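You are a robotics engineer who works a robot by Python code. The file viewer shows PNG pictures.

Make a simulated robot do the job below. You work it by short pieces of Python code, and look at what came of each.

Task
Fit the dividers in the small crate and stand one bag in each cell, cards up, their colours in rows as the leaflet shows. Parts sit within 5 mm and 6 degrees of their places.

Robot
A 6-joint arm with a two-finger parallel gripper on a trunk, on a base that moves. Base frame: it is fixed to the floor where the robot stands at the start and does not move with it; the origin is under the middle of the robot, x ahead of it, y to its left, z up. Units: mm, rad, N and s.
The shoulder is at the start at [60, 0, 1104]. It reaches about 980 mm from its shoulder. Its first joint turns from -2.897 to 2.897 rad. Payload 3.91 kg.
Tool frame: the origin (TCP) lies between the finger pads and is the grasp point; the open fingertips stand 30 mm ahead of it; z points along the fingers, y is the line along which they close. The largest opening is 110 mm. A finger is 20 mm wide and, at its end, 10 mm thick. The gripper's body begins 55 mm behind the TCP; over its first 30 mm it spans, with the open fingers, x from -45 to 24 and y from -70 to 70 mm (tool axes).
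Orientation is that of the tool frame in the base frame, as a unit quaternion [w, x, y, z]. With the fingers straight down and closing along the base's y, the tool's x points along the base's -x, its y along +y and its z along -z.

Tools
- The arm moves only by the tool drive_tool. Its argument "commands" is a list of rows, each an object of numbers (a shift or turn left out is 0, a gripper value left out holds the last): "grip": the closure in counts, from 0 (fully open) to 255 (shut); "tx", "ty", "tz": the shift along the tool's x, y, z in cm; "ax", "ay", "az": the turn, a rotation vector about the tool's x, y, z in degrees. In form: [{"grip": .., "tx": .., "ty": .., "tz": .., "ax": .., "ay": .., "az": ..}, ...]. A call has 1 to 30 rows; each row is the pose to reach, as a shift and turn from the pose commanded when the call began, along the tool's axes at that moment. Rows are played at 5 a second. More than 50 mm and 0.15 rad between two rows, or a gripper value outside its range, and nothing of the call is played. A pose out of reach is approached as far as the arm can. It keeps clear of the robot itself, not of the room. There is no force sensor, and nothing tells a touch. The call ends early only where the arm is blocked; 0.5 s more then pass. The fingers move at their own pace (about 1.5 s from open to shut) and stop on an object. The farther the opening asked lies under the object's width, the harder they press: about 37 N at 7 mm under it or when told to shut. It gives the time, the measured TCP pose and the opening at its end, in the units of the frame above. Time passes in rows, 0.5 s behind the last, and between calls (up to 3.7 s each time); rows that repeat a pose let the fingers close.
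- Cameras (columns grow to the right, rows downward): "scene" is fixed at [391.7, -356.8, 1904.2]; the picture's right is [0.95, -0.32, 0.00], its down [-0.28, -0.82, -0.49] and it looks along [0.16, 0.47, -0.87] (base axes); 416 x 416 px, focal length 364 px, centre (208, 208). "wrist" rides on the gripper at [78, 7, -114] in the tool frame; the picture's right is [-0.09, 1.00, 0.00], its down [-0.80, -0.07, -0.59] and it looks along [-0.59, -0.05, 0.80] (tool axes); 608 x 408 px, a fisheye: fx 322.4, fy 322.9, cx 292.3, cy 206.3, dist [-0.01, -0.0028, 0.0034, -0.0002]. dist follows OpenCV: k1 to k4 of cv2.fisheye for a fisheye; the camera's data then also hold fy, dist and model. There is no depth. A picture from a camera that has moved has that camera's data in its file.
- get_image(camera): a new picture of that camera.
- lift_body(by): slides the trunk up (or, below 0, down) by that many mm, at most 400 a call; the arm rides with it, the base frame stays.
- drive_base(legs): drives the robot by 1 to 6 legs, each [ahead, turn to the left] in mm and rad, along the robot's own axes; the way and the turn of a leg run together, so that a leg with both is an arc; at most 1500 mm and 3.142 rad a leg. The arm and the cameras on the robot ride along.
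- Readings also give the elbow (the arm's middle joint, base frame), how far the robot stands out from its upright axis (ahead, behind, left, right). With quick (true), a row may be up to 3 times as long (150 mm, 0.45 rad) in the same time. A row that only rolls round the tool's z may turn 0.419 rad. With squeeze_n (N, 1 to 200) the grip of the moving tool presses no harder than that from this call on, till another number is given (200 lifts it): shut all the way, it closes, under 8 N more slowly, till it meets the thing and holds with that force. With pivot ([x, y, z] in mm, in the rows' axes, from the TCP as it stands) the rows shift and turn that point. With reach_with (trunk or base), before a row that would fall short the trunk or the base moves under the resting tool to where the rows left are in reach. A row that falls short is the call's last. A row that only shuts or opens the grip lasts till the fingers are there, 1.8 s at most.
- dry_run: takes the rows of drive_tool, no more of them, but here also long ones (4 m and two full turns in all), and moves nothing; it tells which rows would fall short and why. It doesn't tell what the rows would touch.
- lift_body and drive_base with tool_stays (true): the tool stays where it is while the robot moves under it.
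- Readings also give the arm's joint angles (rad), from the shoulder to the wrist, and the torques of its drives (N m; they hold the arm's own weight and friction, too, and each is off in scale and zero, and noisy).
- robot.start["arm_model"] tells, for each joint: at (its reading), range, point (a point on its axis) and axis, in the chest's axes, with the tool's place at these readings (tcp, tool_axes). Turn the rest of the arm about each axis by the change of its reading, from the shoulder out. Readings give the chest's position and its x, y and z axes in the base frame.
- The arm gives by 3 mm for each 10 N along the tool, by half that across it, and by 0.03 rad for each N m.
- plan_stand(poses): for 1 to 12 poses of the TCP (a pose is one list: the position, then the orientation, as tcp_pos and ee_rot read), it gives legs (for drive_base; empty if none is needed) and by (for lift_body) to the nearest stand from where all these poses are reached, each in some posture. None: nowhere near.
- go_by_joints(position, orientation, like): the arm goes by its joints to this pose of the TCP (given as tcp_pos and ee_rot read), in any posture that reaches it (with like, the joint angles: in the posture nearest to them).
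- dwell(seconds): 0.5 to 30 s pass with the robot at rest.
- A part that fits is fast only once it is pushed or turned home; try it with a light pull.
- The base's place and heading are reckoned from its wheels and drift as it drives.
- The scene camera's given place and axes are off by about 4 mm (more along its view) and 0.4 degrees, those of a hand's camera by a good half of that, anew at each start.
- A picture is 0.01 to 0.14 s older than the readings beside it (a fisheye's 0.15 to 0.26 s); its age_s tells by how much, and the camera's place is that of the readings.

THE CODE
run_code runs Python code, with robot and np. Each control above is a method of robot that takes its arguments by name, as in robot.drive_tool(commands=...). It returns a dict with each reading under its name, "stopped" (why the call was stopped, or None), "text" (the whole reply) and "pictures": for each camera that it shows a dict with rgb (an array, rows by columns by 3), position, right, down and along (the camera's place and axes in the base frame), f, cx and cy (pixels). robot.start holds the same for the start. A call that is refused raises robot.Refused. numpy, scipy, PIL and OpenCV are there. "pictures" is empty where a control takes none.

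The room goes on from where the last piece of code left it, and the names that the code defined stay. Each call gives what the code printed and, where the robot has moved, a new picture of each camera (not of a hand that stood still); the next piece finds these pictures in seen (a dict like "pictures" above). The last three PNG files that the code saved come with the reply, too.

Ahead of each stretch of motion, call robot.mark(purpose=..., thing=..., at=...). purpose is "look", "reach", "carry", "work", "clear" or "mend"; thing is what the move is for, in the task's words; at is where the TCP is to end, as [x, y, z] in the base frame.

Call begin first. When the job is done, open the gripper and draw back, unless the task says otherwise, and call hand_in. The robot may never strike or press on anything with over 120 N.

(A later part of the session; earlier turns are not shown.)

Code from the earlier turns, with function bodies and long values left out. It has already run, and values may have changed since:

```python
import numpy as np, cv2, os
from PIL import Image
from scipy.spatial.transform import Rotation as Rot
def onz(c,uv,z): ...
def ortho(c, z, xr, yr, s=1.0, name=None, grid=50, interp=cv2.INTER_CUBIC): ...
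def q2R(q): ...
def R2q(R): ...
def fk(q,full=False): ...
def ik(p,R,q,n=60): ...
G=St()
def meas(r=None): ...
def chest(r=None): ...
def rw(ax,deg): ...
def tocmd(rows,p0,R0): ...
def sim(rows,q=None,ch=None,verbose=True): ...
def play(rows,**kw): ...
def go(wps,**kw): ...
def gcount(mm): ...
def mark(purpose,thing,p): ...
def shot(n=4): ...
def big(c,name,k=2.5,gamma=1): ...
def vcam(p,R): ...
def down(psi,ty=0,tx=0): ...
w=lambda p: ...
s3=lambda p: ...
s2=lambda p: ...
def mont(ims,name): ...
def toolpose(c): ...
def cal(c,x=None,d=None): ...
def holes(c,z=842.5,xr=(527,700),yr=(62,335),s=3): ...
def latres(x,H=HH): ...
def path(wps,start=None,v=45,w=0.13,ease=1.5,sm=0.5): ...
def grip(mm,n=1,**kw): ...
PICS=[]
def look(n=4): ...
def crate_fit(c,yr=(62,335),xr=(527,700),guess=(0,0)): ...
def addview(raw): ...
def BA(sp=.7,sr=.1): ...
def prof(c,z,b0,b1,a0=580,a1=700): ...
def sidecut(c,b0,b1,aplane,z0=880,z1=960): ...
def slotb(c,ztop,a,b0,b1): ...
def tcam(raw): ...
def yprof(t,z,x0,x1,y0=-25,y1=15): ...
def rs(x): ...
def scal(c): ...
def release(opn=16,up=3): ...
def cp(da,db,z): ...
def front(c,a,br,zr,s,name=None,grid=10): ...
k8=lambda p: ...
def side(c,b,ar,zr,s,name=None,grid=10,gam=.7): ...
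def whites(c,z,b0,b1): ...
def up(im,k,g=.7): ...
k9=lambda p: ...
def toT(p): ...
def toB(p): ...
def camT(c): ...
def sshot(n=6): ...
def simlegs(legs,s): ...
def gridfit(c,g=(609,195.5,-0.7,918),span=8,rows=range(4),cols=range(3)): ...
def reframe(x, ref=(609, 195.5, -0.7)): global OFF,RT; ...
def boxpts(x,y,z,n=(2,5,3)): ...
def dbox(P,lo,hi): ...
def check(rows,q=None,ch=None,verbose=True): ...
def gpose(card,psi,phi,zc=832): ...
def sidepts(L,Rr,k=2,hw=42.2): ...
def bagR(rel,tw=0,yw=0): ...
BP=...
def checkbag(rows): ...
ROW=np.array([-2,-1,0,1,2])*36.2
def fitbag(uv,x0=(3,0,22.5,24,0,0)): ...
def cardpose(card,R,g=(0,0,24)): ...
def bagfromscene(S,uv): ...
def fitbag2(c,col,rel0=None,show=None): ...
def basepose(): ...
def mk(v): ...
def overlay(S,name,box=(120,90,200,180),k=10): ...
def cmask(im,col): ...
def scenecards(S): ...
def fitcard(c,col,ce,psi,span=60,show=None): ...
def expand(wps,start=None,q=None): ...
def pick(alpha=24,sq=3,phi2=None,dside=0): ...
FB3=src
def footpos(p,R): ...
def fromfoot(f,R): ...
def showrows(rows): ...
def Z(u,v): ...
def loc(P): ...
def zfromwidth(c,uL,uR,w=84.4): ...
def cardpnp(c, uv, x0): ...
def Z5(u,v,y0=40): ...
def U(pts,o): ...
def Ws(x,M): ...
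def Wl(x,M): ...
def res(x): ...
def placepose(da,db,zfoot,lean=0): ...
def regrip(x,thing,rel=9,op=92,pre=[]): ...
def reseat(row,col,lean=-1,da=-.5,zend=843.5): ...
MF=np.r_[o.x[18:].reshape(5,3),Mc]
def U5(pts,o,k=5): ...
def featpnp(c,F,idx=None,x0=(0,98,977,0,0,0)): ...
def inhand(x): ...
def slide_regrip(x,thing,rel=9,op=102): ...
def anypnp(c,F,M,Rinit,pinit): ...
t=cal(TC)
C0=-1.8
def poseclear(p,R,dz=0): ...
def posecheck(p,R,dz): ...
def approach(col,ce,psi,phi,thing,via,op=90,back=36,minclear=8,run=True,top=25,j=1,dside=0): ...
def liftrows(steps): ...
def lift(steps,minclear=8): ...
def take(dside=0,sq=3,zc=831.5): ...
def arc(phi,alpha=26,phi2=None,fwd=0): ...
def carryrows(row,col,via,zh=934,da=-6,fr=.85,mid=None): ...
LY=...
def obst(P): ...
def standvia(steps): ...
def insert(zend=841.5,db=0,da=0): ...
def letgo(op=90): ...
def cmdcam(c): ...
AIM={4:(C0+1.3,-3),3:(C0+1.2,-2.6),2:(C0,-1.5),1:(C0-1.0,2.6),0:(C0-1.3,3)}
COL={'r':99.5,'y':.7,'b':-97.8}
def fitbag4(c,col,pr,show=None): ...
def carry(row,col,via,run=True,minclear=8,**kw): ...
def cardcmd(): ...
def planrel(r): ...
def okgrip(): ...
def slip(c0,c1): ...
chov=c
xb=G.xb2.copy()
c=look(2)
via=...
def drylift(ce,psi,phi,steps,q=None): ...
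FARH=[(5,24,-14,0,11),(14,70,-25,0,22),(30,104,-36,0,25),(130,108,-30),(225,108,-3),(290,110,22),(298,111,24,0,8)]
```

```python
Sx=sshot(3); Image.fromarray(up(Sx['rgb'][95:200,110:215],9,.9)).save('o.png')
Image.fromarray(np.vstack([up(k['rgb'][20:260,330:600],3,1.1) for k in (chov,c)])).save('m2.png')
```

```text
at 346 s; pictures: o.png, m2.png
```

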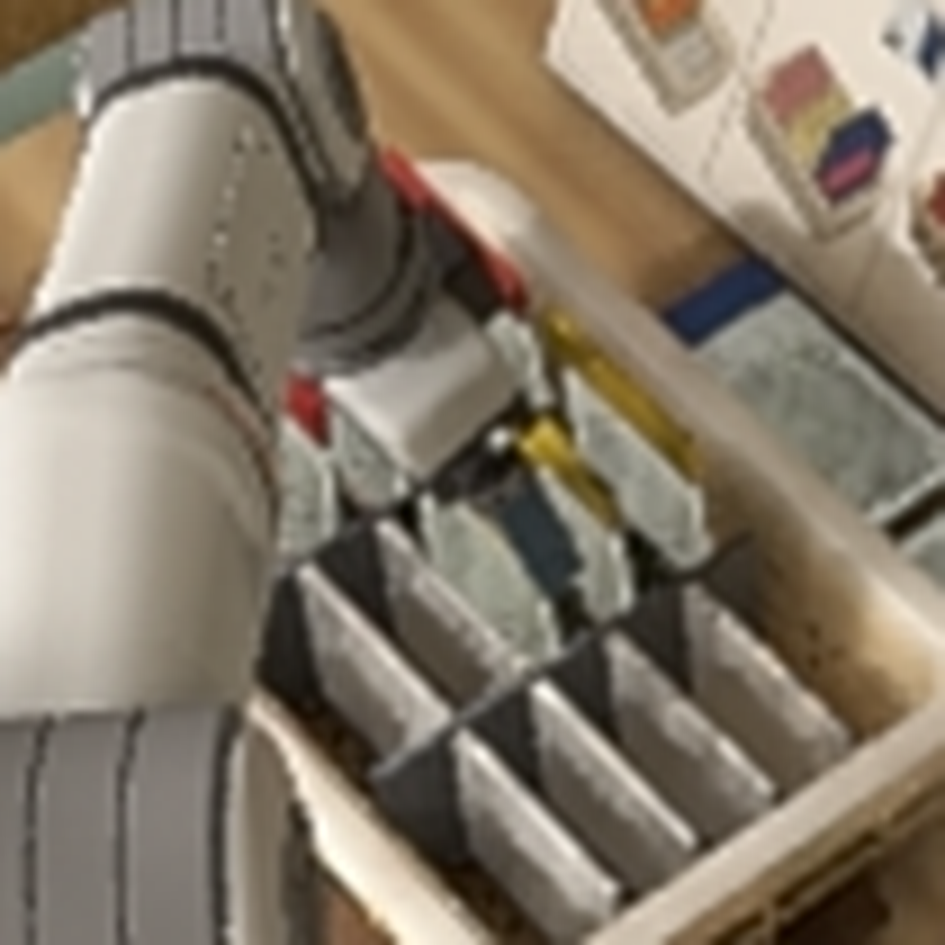

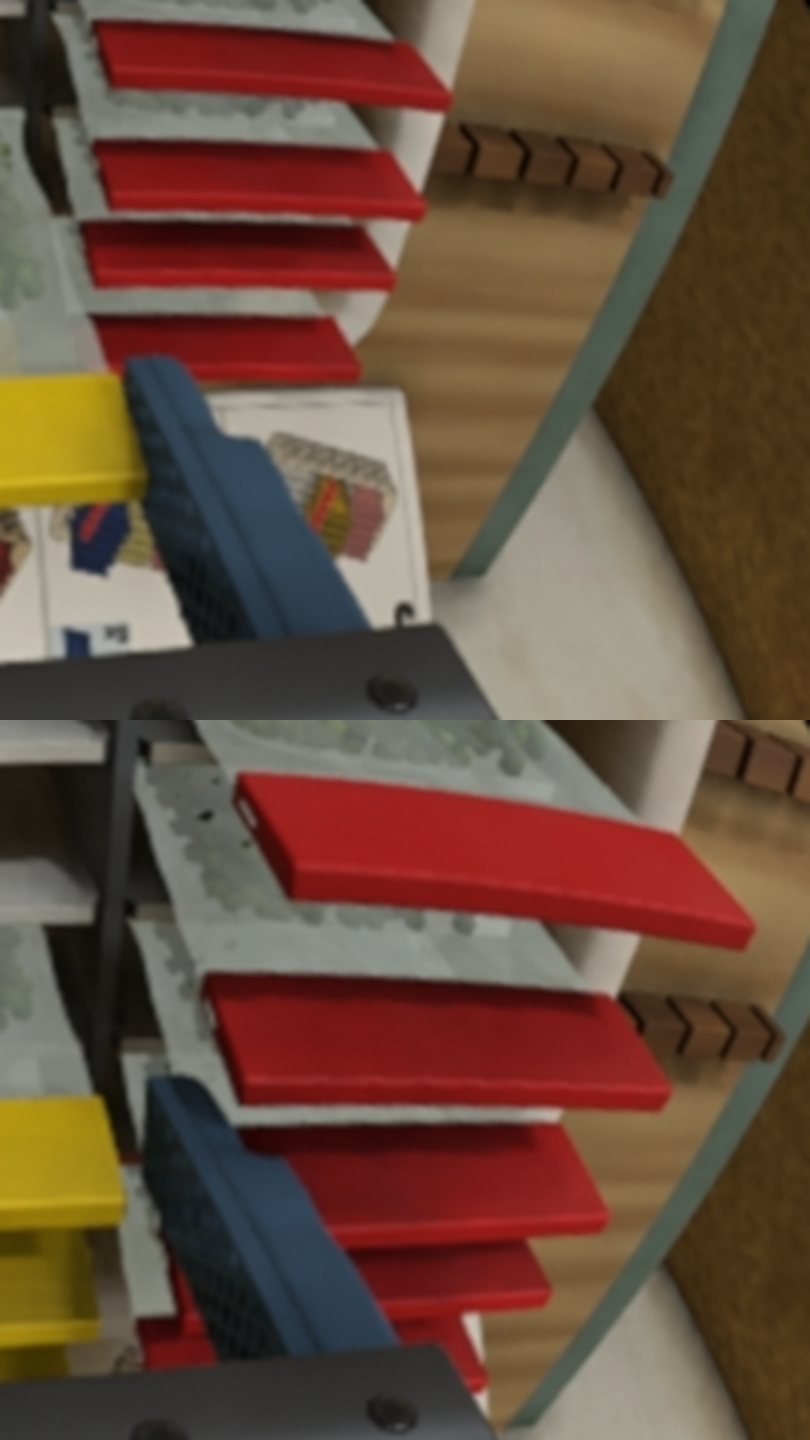

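```python
c=approach('y',(952,-182),177.7,-14,'yellow bag',via,op=96,top=8,j=0)
Sx=sshot(3); Image.fromarray(up(Sx['rgb'][95:200,110:215],9,.9)).save('o.png')
```

```text
n 19 q end [-0.01  0.73  0.    1.32 -0.02  0.85  0.06] q4 1.32 2.05 q6 0.62 1.12 q7 0.06 1.03 bad []
  close: {'fore-shelf': (21, 14)}
  tips 19 zmax 1049.0
t 349.5 tcp [ 940.25 -180.42  891.9 ] err [ 0.66  1.09 -0.43] [-0.17  0.16  0.03] open 96.6 stop None
rest [ 941.23 -181.19  891.6 ] vs cmd [ 1.65  0.31 -0.73] [ 0.04  0.11 -0.03]
card [ 952.22 -180.53  176.54    0.99] -3.6 moved [0.22 1.47]
at 350 s; pictures: scene, wrist, card.png, o.png
```

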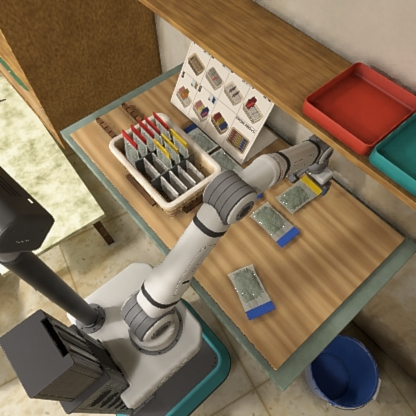

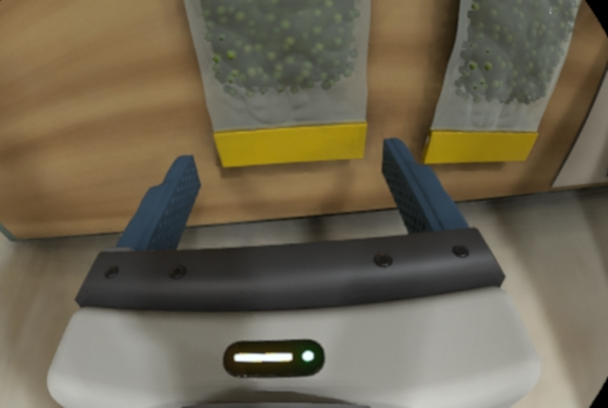

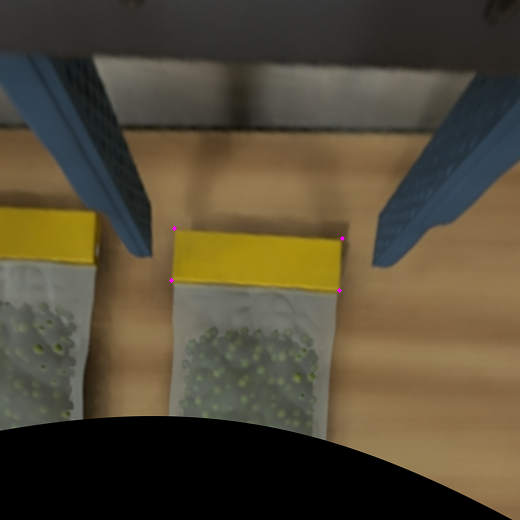

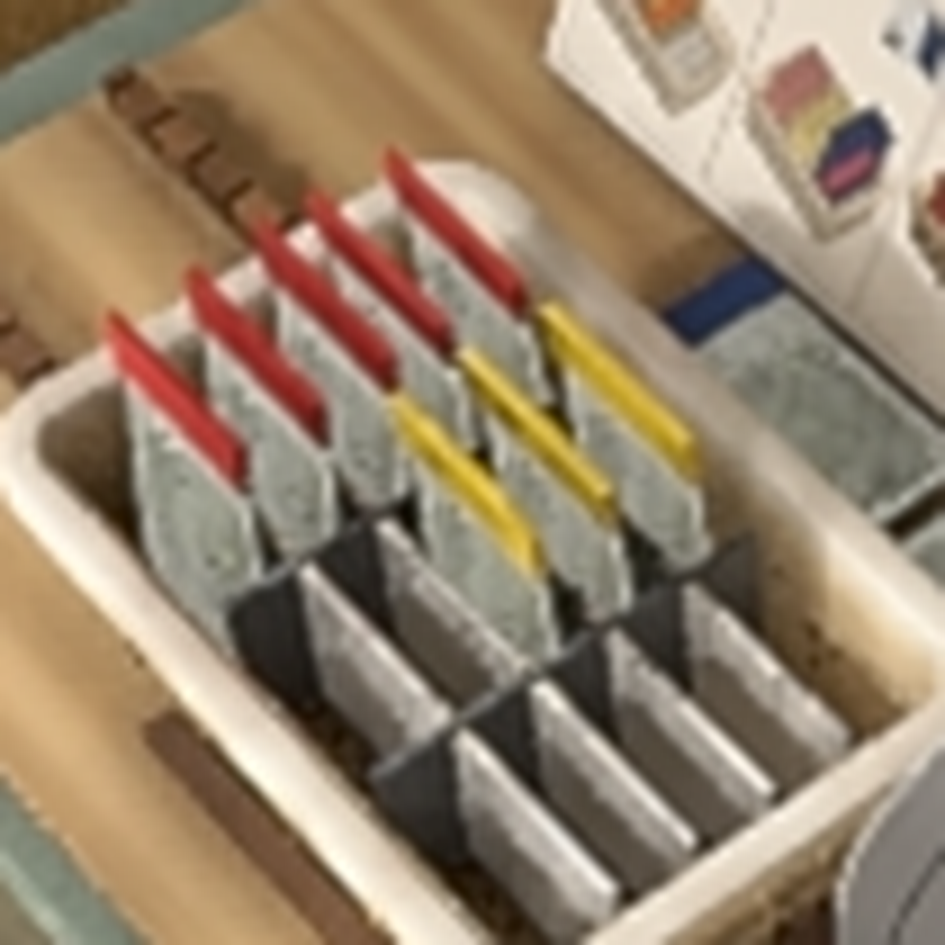

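```python
def cardcmd():
    col=G.job[0]; pt,Rt=toolpose(PICS[-1]); c2=dict(G.hov); d=G.p-pt; d[2]=(d[2]-.3)*.7; c2['position']=c2['position']+d
    x=fitcard(c2,col,G.card[0][:2],G.card[0][2])[0]
    x[:2]+=np.array([np.cos(np.radians(x[2])),np.sin(np.radians(x[2]))])*(0 if G.job[1]<10 else 2.5 if col=='y' else 1); return x
FARH=[(5,24,-13,0,11),(14,70,-25,0,24),(30,104,-36,0,28),(130,108,-30,0,38),(225,108,-3,-10),(295,110,23,-25),(303,111,25,-27,8)]
G.job=('y',-11,'yellow bag'); take(zc=830.7); c=lift(FARH)
```

```text
card [ 950.84 -180.85  176.57    1.  ] -3.61 moved [-1.38 -0.32]
n 4 q end [-0.01  0.75  0.    1.27 -0.02  0.93  0.08] q4 1.27 1.3 q6 0.92 0.94 q7 0.07 0.08 bad []
  close: {}
t 350.5 tcp [ 944.7  -181.66  861.9 ] err [-2.35 -1.04 -0.16] [ 0.04 -0.06  0.2 ] open 96.5 stop None
t 352.5 tcp [ 945.08 -181.81  861.9 ] err [-1.97 -1.19 -0.16] [ 0.04 -0.06  0.2 ] open 84.2 stop None
n 18 q end [-0.09  0.28  0.    1.79  0.06  1.51  0.13] q4 1.28 1.91 q6 0.44 1.51 q7 0.08 0.18 bad []
  close: {'wrist-shelf': (15, 15), 'fore-shelf': (15, 15)}
t 356.6 tcp [ 658.74 -135.51  971.1 ] err [ 0.33  0.77 -0.46] [-0.39  0.01  0.05] open 84.2 stop None
rest [ 659.38 -137.1   972.12] vs cmd [ 0.97 -0.82  0.57] [-0.26 -0.   -0.01]
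bag [ 4.07 -0.2  23.76  3.43  0.95  0.49] -2.9
at 357 s; pictures: scene, wrist, bag.png
```

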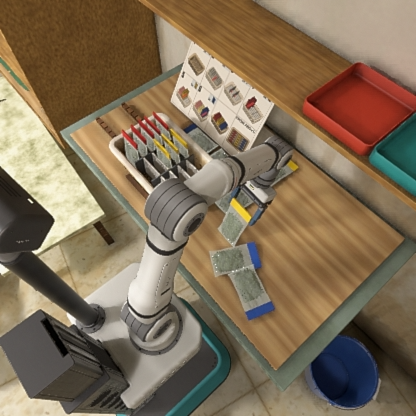

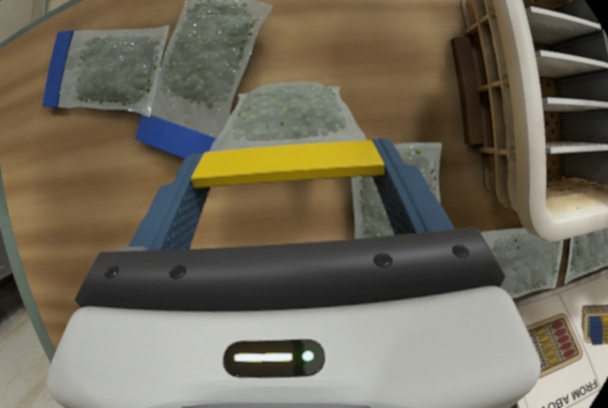

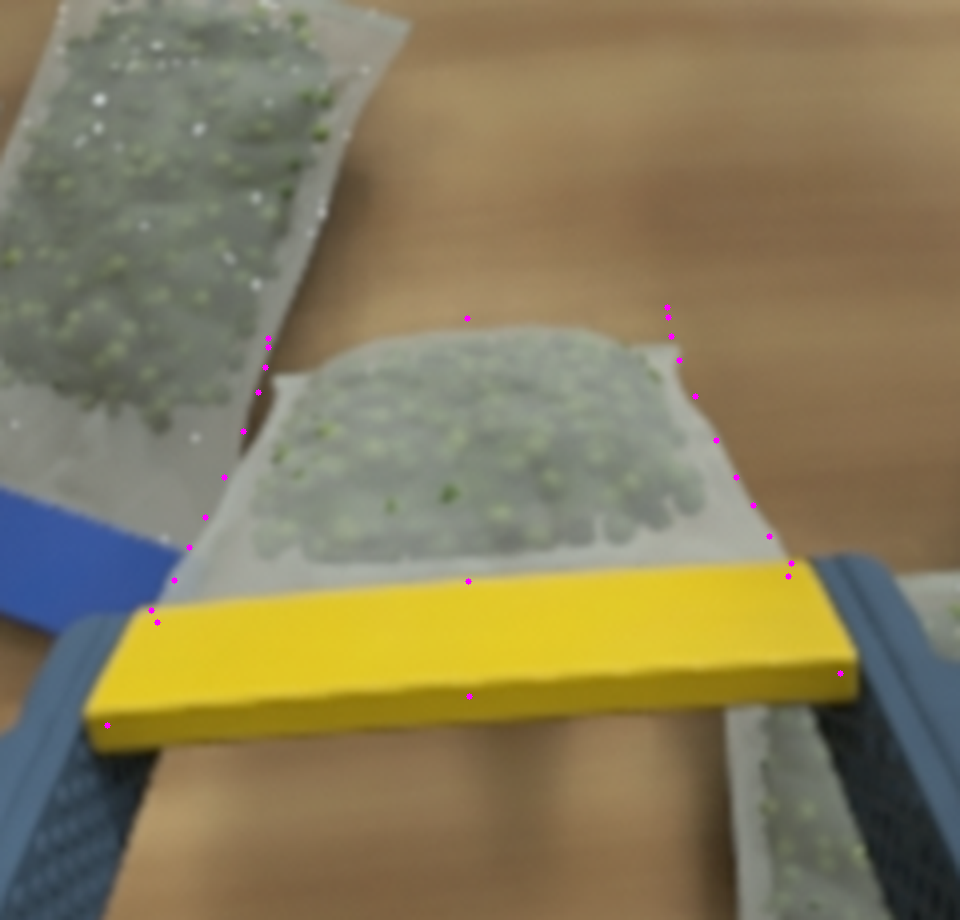

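```python
def refit(c,col,x0s,show='bag.png'):
    src=FB3.replace('def fitbag2(c,col,rel0=None,show=None):','def fb5(c,col,x0s,show=None):\n    rel0=0').replace("((x[2]-24)/4)**2*.03","((x[2]-22)/6)**2*.01")
    src=src.replace("cand=sorted((sc(np.array([x_,0,24,r,tw,0.])),x_,r,tw) for r in rels for x_ in(-3,-1,1,3) for tw in(-3,0,3))[:5]","cand=sorted(x0s,key=sc)[:6]").replace("[np.array([x_,0,24,r,tw,0.]) for _,x_,r,tw in cand]","cand")
    d=dict(globals()); exec(src,d); return d['fb5'](c,col,x0s,show)
xb=refit(c,'y',[np.array([x_,0,z_,r,1,0.]) for x_ in(2,4,6,8) for z_ in(15,18,21) for r in(-6,-4,-2,0,2)])
Fq=U5([(326,431),(279,454),(297,476),(391,506),(450,493),(85,716),(859,658),(138,610),(806,560)],[170,0],4)
p_,R_,e=anypnp(t,Fq,MF,bagR(0,0,0)@down(180).T,[4,0,20]); print(p_.round(1),np.degrees(Rot.from_matrix(R_@down(180)).as_rotvec()).round(1),e)
Sx=sshot(3); print(scenecards(Sx)); ortho(Sx,845,(430,850),(-450,-20),2,'o.png')
```

```text
bag [ 8.02 -0.33 16.39 -0.57  0.38 -0.09] -3.13
[ 8.5 -0.  16.8] [-0.3 -2.4  0.3] 0.829852695121815
[('y', [736.8, 288.9], np.float64(1.3), 1221), ('y', [703.6, -93.6], np.float64(175.1), 2181), ('b', [621.8, -237.8], np.float64(151.3), 2197), ('b', [513.1, -373.4], np.float64(71.4), 2105)]
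at 357 s; pictures: bag.png, o.png
```

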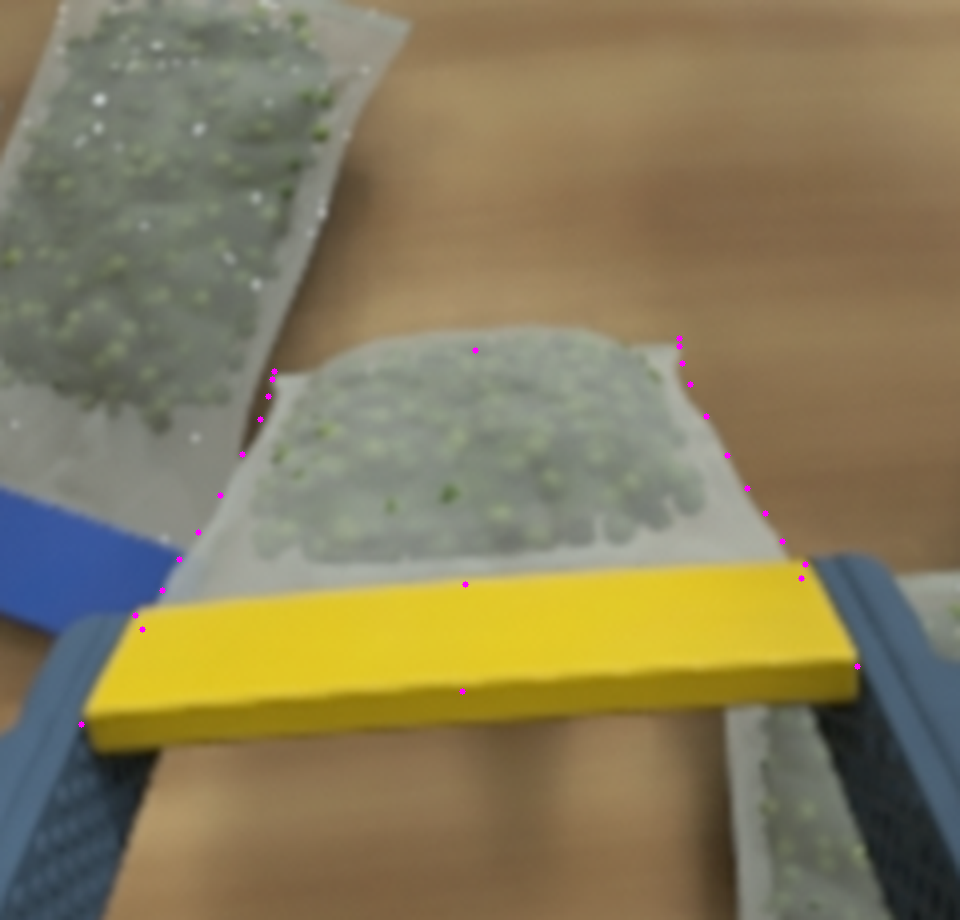

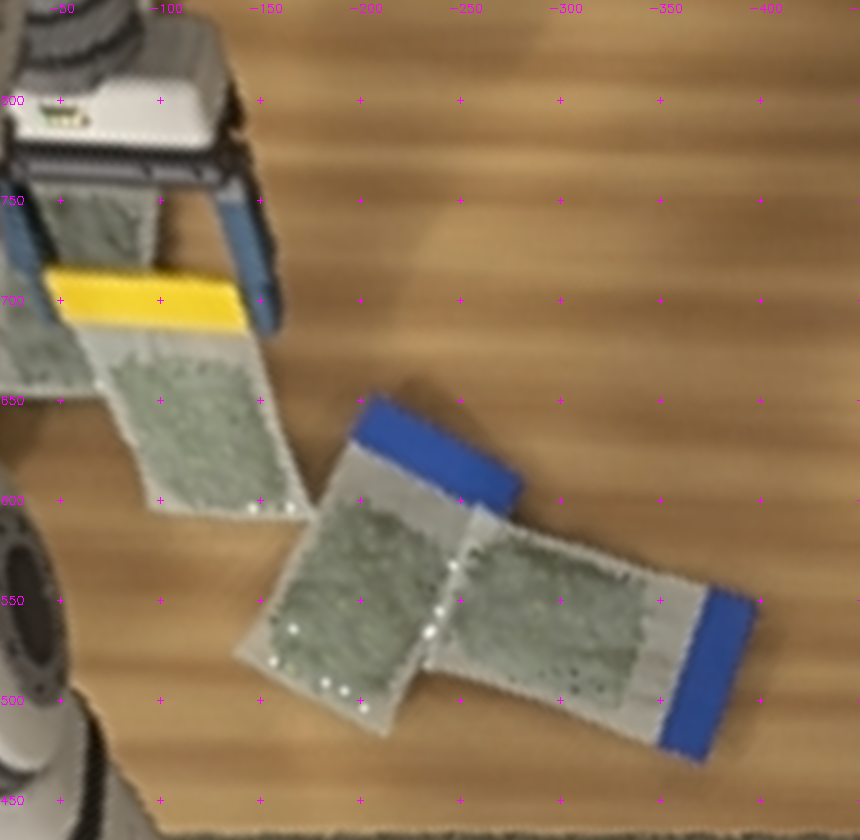

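```python
xb=np.array([8.2,-.2,16.6,-.9,.4,-.1]); G.xb0=xb.copy(); G.xb=xb.copy(); G.bag=(xb[:3],bagR(*xb[3:])); print(footpos(G.p,G.R))
LY['B4']=(618,-236,151.3); LY['B5']=(509,-371,71.4)
def carry(row,col,via,run=True,minclear=8,sq=11,**kw):
    rows=carryrows(row,col,via,**kw); Qs,bad,best=check(rows); bb=checkbag(rows[1:-3])
    if not run: showrows(rows); return rows
    assert not bad and min(v[0] for v in best.values())>minclear and min(v[0] for k,v in bb.items() if k!='table')>4
    mark('carry',G.job[2],placepose(ROW[row]+AIM[row][0],COL[col],841.5,AIM[row][1])[0]); play(rows,squeeze_n=sq)
    c=look(4); xb=fitbag4(c,col,G.xb0,show='bag.png'); G.xb2=xb; G.cell=(row,col); G.bag=(xb[:3],bagR(*xb[3:])); print('foot',loc(footpos(G.p,G.R)))
    return c
via=standvia([([-4,6,22],-6),([-12,18,55],-14)]); via[0]['v']=18
c=carry(1,'y',via,sq=8); chov=c
```

```text
[ 588.96 -132.09  836.74]
n 14 q end [-0.87  0.24  0.    1.48  0.01  1.44  0.87] q4 1.45 1.89 q6 1.44 1.52 q7 0.14 0.87 bad []
  close: {'wrist-shelf': (19, 0), 'fore-shelf': (19, 0)}
  bag close: {'lying': (-1, 0)}
Traceback (most recent call last):
  File "code170", line 11, in <module>
    c=carry(1,'y',via,sq=8); chov=c
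  File "code170", line 6, in carry
    assert not bad and min(v[0] for v in best.values())>minclear and min(v[0] for k,v in bb.items() if k!='table')>4
           ^^^^^^^^^^^^^^^^^^^^^^^^^^^^^^^^^^^^^^^^^^^^^^^^^^^^^^^^^^^^^^^^^^^^^^^^^^^^^^^^^^^^^^^^^^^^^^^^^^^^^^^^^
AssertionError
at 357 s; pictures: none, as the robot has not moved
```

```python
via=standvia([([-2,16,22],-6),([-12,28,58],-14)]); via[0]['v']=20
c=carry(1,'y',via,sq=8); chov=c
```

```text
n 14 q end [-0.87  0.24  0.    1.48  0.01  1.44  0.87] q4 1.45 1.88 q6 1.44 1.53 q7 0.14 0.87 bad []
  close: {'wrist-shelf': (19, 0), 'fore-shelf': (19, 0)}
  bag close: {'lying': (6, 0)}
t 359.6 tcp [ 579.81  196.42 1084.3 ] err [ 0.34  0.4  -1.17] [-0.02  0.29 -0.25] open 84.1 stop None
rest [ 579.25  196.64 1084.62] vs cmd [-0.22  0.63 -0.85] [ 0.2   0.35 -0.07]
bag [ 8.2  -0.28 16.77 -0.92  0.54 -0.02] -2.35
foot [-39.    0.4 933.8]
at 360 s; pictures: scene, wrist, bag.png
```

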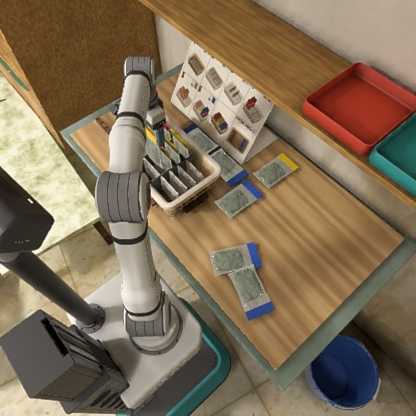

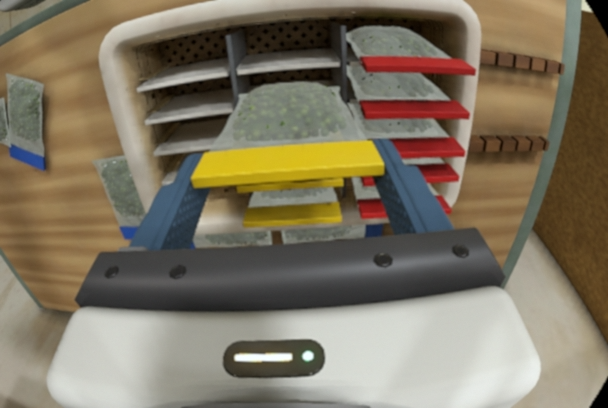

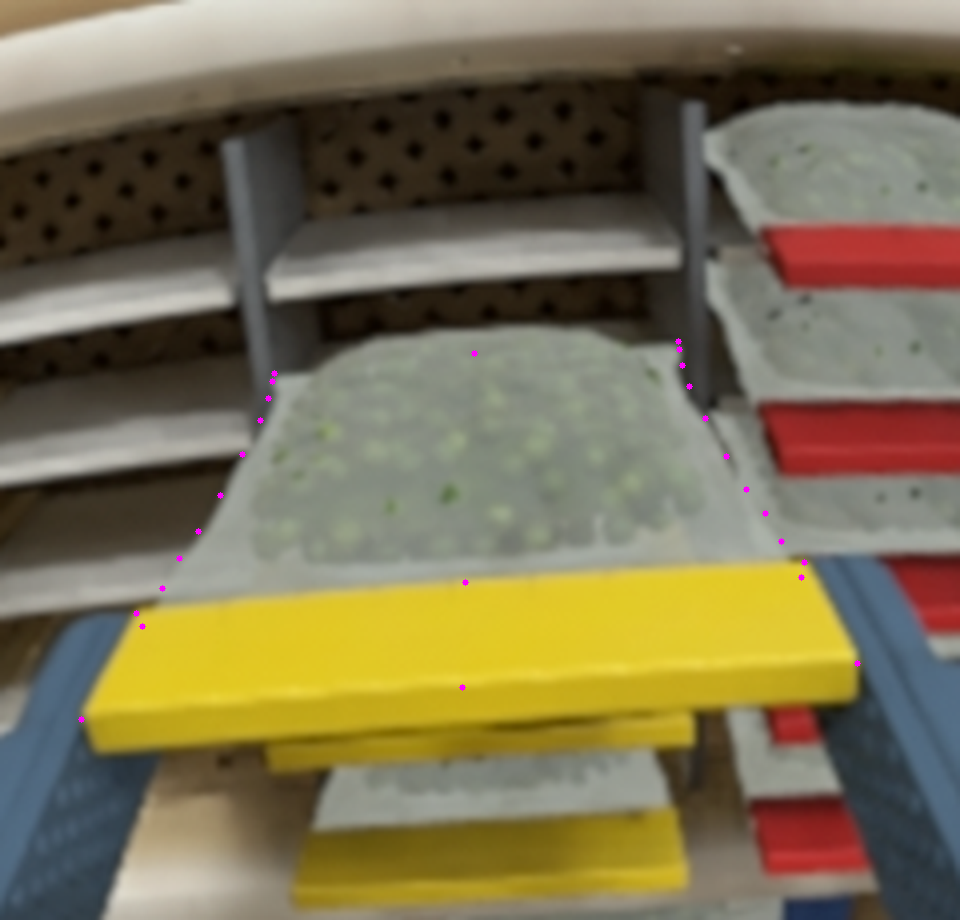

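```python
cc=cmdcam(c)
for u in [(785,287),(783,472)]: print('red end',loc(onz(cc,Z(*u),988.5)))
def insert(zend=841.5,db=0,da=0,sq=11):
    row,col=G.cell; f,lean=AIM[row]; f+=da
    h,Rh=placepose(ROW[row]+C0+da,COL[col]+db,924,0); m,Rm=placepose(ROW[row]+C0+da,COL[col]+db,868,0); e,Re=placepose(ROW[row]+f,COL[col]+db,zend,lean)
    mark('carry',G.job[2],e)
    rows=path([dict(p=h,R=Rh,v=9,w=.06),dict(p=h-[0,0,18],v=13),dict(p=m,v=20),dict(p=e+[0,0,6],R=Re,v=16),dict(p=e,v=5)])
    Qs,bad,best=check(rows); assert not bad
    play(rows,squeeze_n=sq)
    c=look(3); Image.fromarray(up(c['rgb'][20:240,150:430],4,1.1)).save('m1.png'); return c
c=insert(zend=842.7,db=-.5,sq=8); slip(chov,c)
```

```text
red end [-62.5  54.7 988.5]
red end [-29.2  54.3 988.5]
n 8 q end [-0.84  0.3   0.    1.64  0.05  1.24  0.83] q4 1.49 1.64 q6 1.24 1.43 q7 0.83 0.87 bad []
  close: {}
t 361.5 tcp [586.12 195.5  991.4 ] err [-0.22  0.   -2.39] [-0.04 -0.01 -0.14] open 84.1 stop None
rest [586.81 195.25 993.01] vs cmd [ 0.46 -0.25 -0.78] [ 0.11 -0.07 -0.36]
slip px 0 0 0.93
at 362 s; pictures: scene, wrist, m1.png
```

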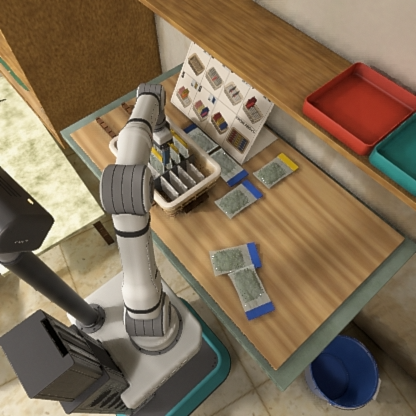

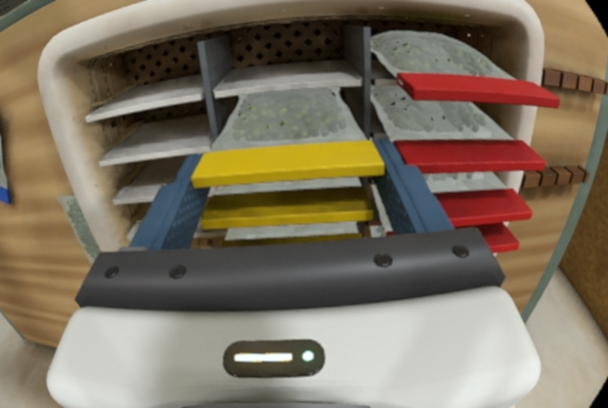

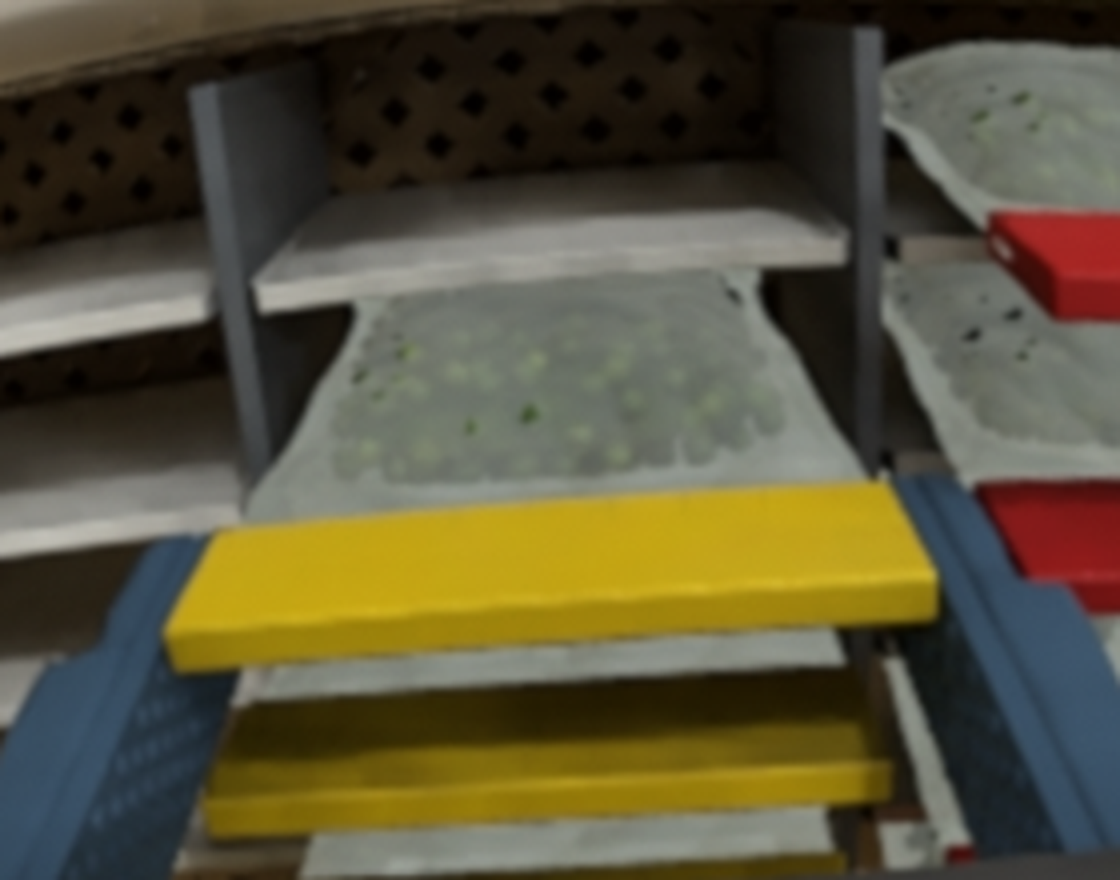

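```python
letgo(89)
c=look(2); Image.fromarray(up(c['rgb'][20:240,150:430],4,1.1)).save('m1.png')
ly=LY.pop('Y4')
FAR4=[(5,22,-9,0,11),(11,44,-8,22,20),(20,52,-5,92),(62,55,4,116),(125,60,18,116),(143,62,24,116,10)]
drylift((965,-58),177.5,-10,FAR4)
via=[dict(p=G.p+[-3,0,48],v=25),dict(p=G.p+[8,-45,56]),dict(p=[690,-35,1000],R=down(180,-24)),dict(p=[810,-60,920],R=down(179,-22))]
c=approach('y',(965,-58),177.5,-13,'yellow bag',via,op=96,top=8,j=0)
Sx=sshot(3); Image.fromarray(up(Sx['rgb'][95:200,110:215],9,.9)).save('o.png')
```

```text
t 362.3 tcp [586.22 195.46 991.3 ] err [-0.13 -0.03 -2.49] [-0.04 -0.01 -0.14] open 89.3 stop None
rest [586.89 195.22 992.91] vs cmd [ 0.54 -0.28 -0.89] [ 0.11 -0.06 -0.36]
n 13 q end [-0.02  0.71  0.    1.21  0.03  1.64  0.06] q4 1.09 1.22 q6 1.04 1.64 q7 0.06 0.25 bad []
  close: {'fore-shelf': (9, 8)}
[961. -58. 867.] [ 0.17 -0.01 -0.99] foot [830. -52. 831.] {'table': -7, 'lying': 8}
[958. -58. 877.] [ 0.16 -0.01 -0.99] foot [829. -52. 831.] {'table': -5, 'lying': 8}
[956. -62. 888.] [ 0.15 -0.01 -0.99] foot [829. -56. 831.] {'table': -3, 'lying': 11}
[952. -74. 900.] [ 0.14 -0.01 -0.99] foot [829. -68. 831.] {'table': 0, 'lying': 22}
[948. -95. 908.] [ 0.13 -0.01 -0.99] foot [828. -89. 831.] {'table': 1, 'lying': 29}
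[ 944. -122.  911.] [ 0.11 -0.   -0.99] foot [ 825. -117.  831.] {'table': 1, 'lying': 27}
[ 936. -147.  914.] [ 0.08 -0.   -1.  ] foot [ 819. -142.  831.] {'table': 1, 'lying': 21}
[ 915. -163.  916.] [-0.01  0.   -1.  ] foot [ 797. -157.  831.] {'table': 1, 'lying': 14}
[ 889. -170.  918.] [-0.11  0.   -0.99] foot [ 770. -165.  831.] {'table': 1, 'lying': 22}
[ 861. -170.  920.] [-0.23  0.01 -0.97] foot [ 741. -164.  831.] {'table': 1, 'lying': 22}
[ 839. -169.  921.] [-0.32  0.01 -0.95] foot [ 719. -163.  831.] {'table': 1, 'lying': 22}
[ 829. -168.  922.] [-0.38  0.02 -0.92] foot [ 708. -163.  831.] {'table': 1, 'lying': 22}
[ 825. -168.  923.] [-0.41  0.02 -0.91] foot [ 704. -163.  831.] {'table': 1, 'lying': 22}
n 19 q end [-0.2   0.8   0.    1.17 -0.07  0.94  0.27] q4 1.17 2.04 q6 0.61 1.36 q7 0.27 0.84 bad []
  close: {'fore-shelf': (22, 14)}
  tips 16 zmax 1046.0
t 366.0 tcp [953.56 -59.37 891.2 ] err [ 0.04 -1.87 -1.08] [ 0.01  0.07 -0.01] open 96.1 stop None
rest [955.43 -57.98 890.93] vs cmd [ 1.92 -0.48 -1.35] [ 0.07 -0.07 -0.05]
card [964.32 -56.86 177.51   0.98] -3.62 moved [-0.68  1.14]
at 366 s; pictures: scene, wrist, m1.png, card.png, o.png
```

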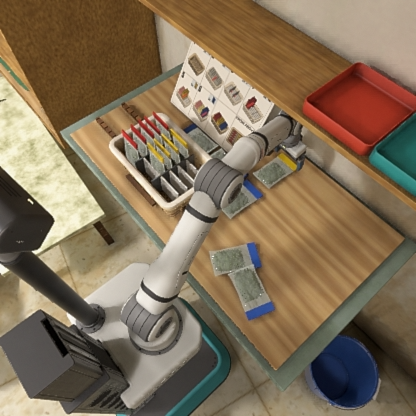

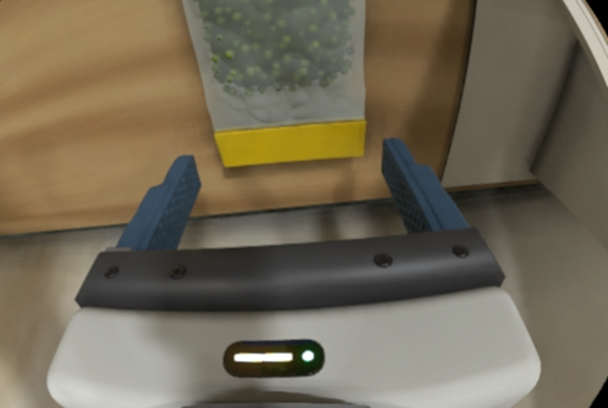

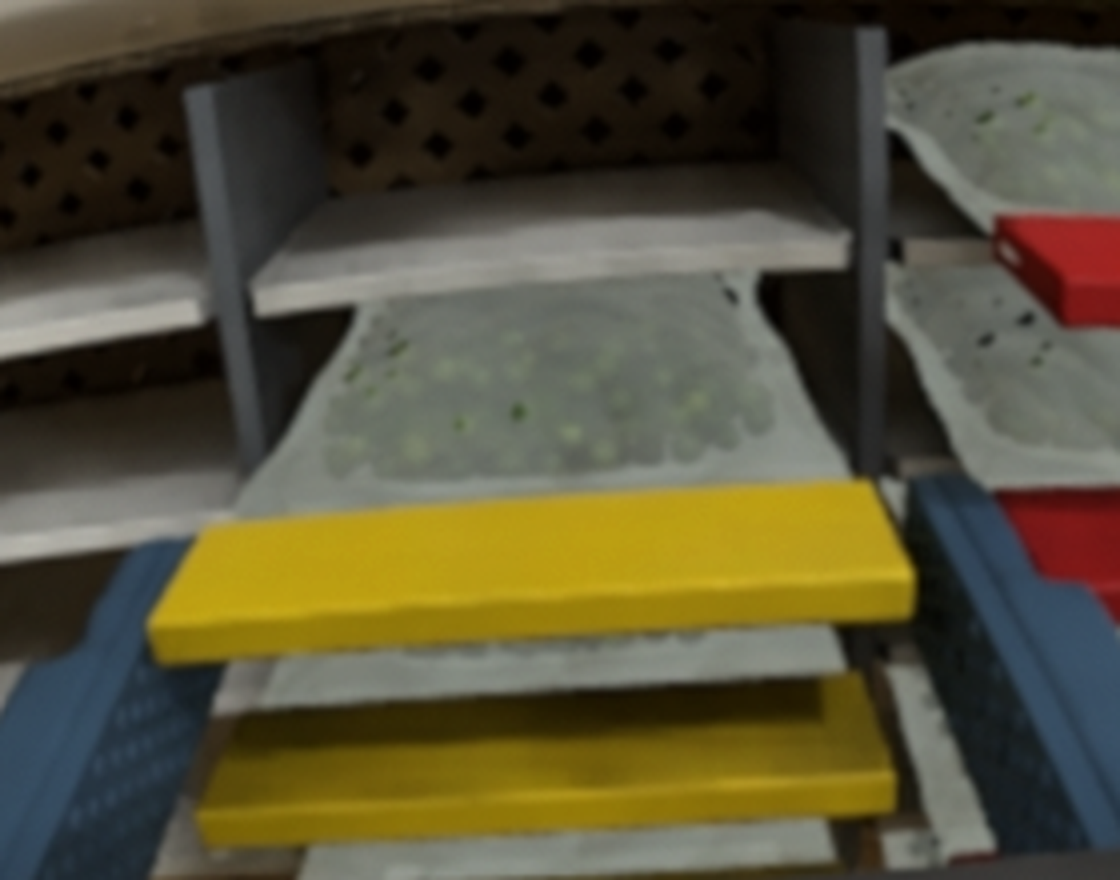

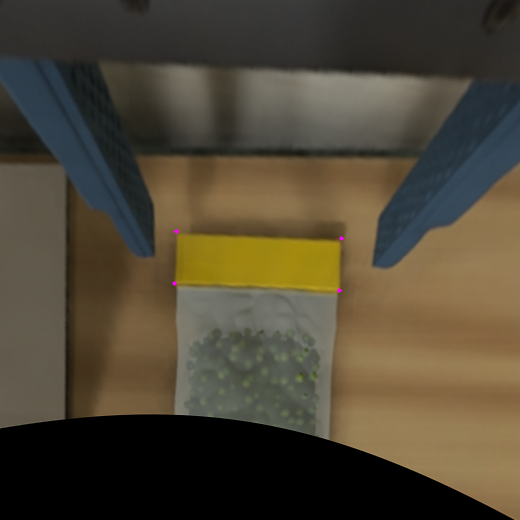

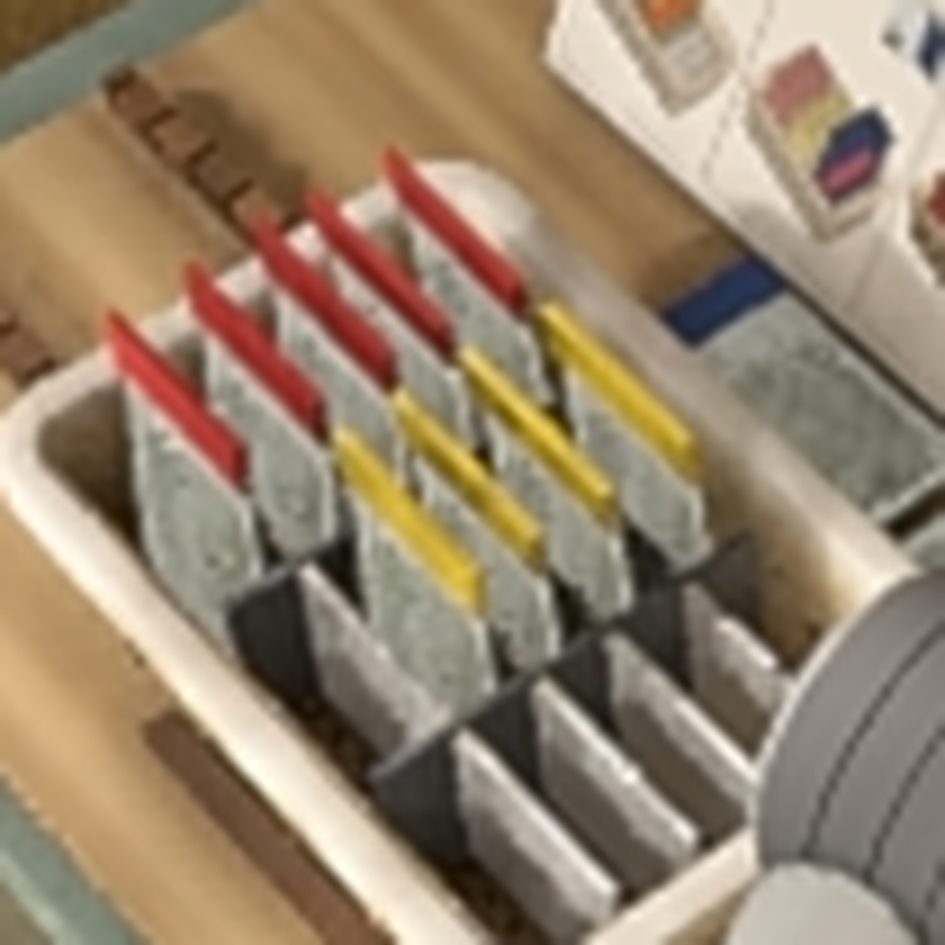

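```python
FAR4=[(5,22,-9,0,11),(11,42,-8,22,20),(20,48,-5,92),(62,50,4,116),(125,55,18,116),(148,60,24,116,10)]
G.job=('y',-10,'yellow bag'); take(zc=830.7); c=lift(FAR4); print(footpos(G.p,G.R))
```

```text
card [963.01 -56.45 177.58   0.98] -3.62 moved [-1.31  0.41]
n 4 q end [-0.2   0.83  0.    1.12 -0.05  1.02  0.26] q4 1.12 1.15 q6 1.01 1.04 q7 0.26 0.26 bad []
  close: {}
t 367.1 tcp [958.87 -56.87 863.2 ] err [-0.71 -0.56  1.22] [ 0.13 -0.15 -0.12] open 96.1 stop None
t 369.0 tcp [958.72 -56.7  863.2 ] err [-0.86 -0.39  1.22] [ 0.1  -0.27 -0.12] open 84.4 stop None
n 13 q end [-0.03  0.7   0.    1.25  0.03  1.62  0.06] q4 1.1 1.25 q6 1.04 1.62 q7 0.06 0.26 bad []
  close: {'fore-shelf': (12, 8)}
t 372.0 tcp [ 816.66 -166.19  919.2 ] err [-1.63  0.25 -1.37] [-0.08  0.26 -0.11] open 84.1 stop None
rest [ 818.11 -166.55  920.09] vs cmd [-0.18 -0.11 -0.48] [0.01 0.23 0.08]
bag [-0.42  0.16 19.1  34.67  0.96  0.12] -3.69
[ 697.78 -161.49  829.43]
at 372 s; pictures: scene, wrist, bag.png
```

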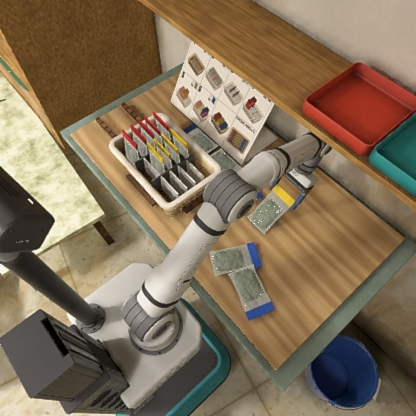

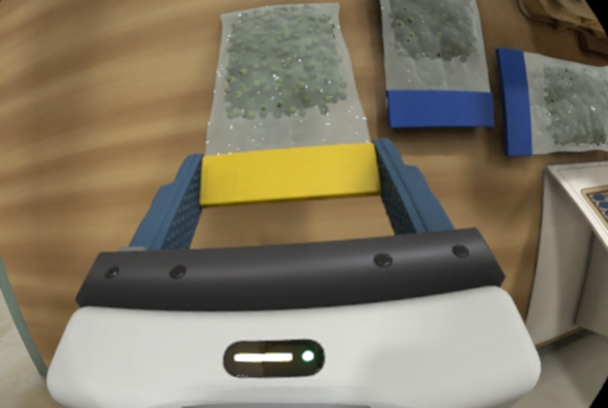

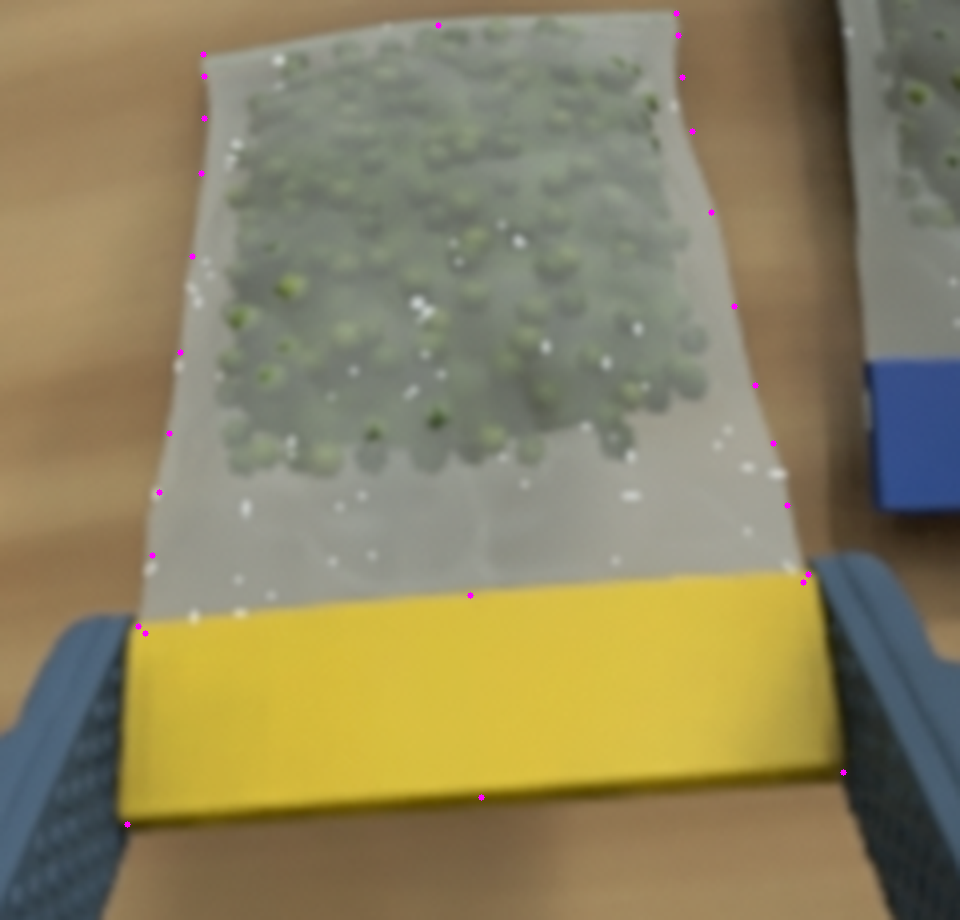

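```python
planrel(32); Rq=G.R
via=[dict(p=G.p+[-1,0,2],R=Rq,n=1.5),dict(p=G.p+[-18,0,22],R=Rq@rw('y',10),v=20),dict(p=G.p+[-110,30,30],R=Rq@rw('y',10)),dict(p=G.p+[-190,60,62],R=Rq@rw('y',-2)),dict(p=G.p+[-228,82,135],R=Rq@rw('y',-18))]
rows=carry(0,'y',via,run=False,mid=[528,-35,958])
```

```text
n 20 q end [-1.18  0.02  0.    1.83 -0.57  1.13  1.38] q4 1.2 1.95 q6 1.13 1.79 q7 0.06 1.38 bad []
  close: {'wrist-shelf': (15, 6), 'fore-shelf': (10, 3)}
  bag close: {'table': (2, 0)}
[ 818. -166.  921.] [-0.41  0.02 -0.91] [ 699. -162.  828.]
[ 816. -166.  924.] [-0.42  0.02 -0.91] [ 696. -161.  832.]
[ 806. -166.  935.] [-0.51  0.02 -0.86] [ 677. -161.  856.]
[ 780. -160.  944.] [-0.56  0.02 -0.83] [ 646. -154.  873.]
[ 739. -147.  948.] [-0.56  0.02 -0.83] [ 606. -141.  877.]
[ 699. -133.  955.] [-0.53  0.02 -0.84] [ 568. -128.  880.]
[ 662. -119.  969.] [-0.45  0.02 -0.89] [ 538. -114.  883.]
[ 628. -106.  988.] [-0.36  0.02 -0.93] [ 514. -101.  889.]
[ 609.  -96. 1019.] [-0.24  0.01 -0.97] [508. -91. 907.]
[ 594.  -84. 1051.] [-0.12  0.01 -0.99] [507. -80. 927.]
[ 589.  -57. 1080.] [ 0.  0. -1.] [519. -54. 946.]
[ 581.  -22. 1098.] [ 0.13  0.   -0.99] [528. -21. 957.]
[ 565.   17. 1103.] [ 0.25  0.   -0.97] [529.  18. 956.]
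[ 548.   56. 1107.] [ 0.36  0.   -0.93] [530.  57. 956.]
[ 536.   97. 1107.] [ 0.44  0.   -0.9 ] [531.  98. 956.]
[ 525.  138. 1107.] [ 0.51  0.   -0.86] [532. 138. 956.]
[ 523.  172. 1104.] [ 0.53  0.   -0.85] [533. 172. 953.]
[ 524.  193. 1097.] [ 0.53  0.   -0.85] [535. 193. 946.]
[ 524.  196. 1087.] [ 0.53  0.   -0.85] [535. 196. 936.]
[ 524.  196. 1085.] [ 0.53  0.   -0.85] [535. 196. 934.]
at 372 s; pictures: none, as the robot has not moved
```

```python
c=carry(0,'y',via,mid=[528,-35,958]); chov=c
```

```text
n 20 q end [-1.18  0.02  0.    1.83 -0.57  1.13  1.38] q4 1.2 1.95 q6 1.13 1.79 q7 0.06 1.38 bad []
  close: {'wrist-shelf': (15, 6), 'fore-shelf': (10, 3)}
  bag close: {'table': (2, 0)}
t 376.3 tcp [ 523.79  197.77 1082.6 ] err [-0.55  1.64 -2.38] [-0.09  0.18  0.18] open 84.1 stop None
rest [ 524.35  195.05 1082.17] vs cmd [ 0.01 -1.07 -2.8 ] [0.01 0.39 0.13]
bag [-0.1   0.16 19.57 33.67  0.88  0.17] -3.18
foot [-79.1   0.5 933.5]
at 376 s; pictures: scene, wrist, bag.png
```

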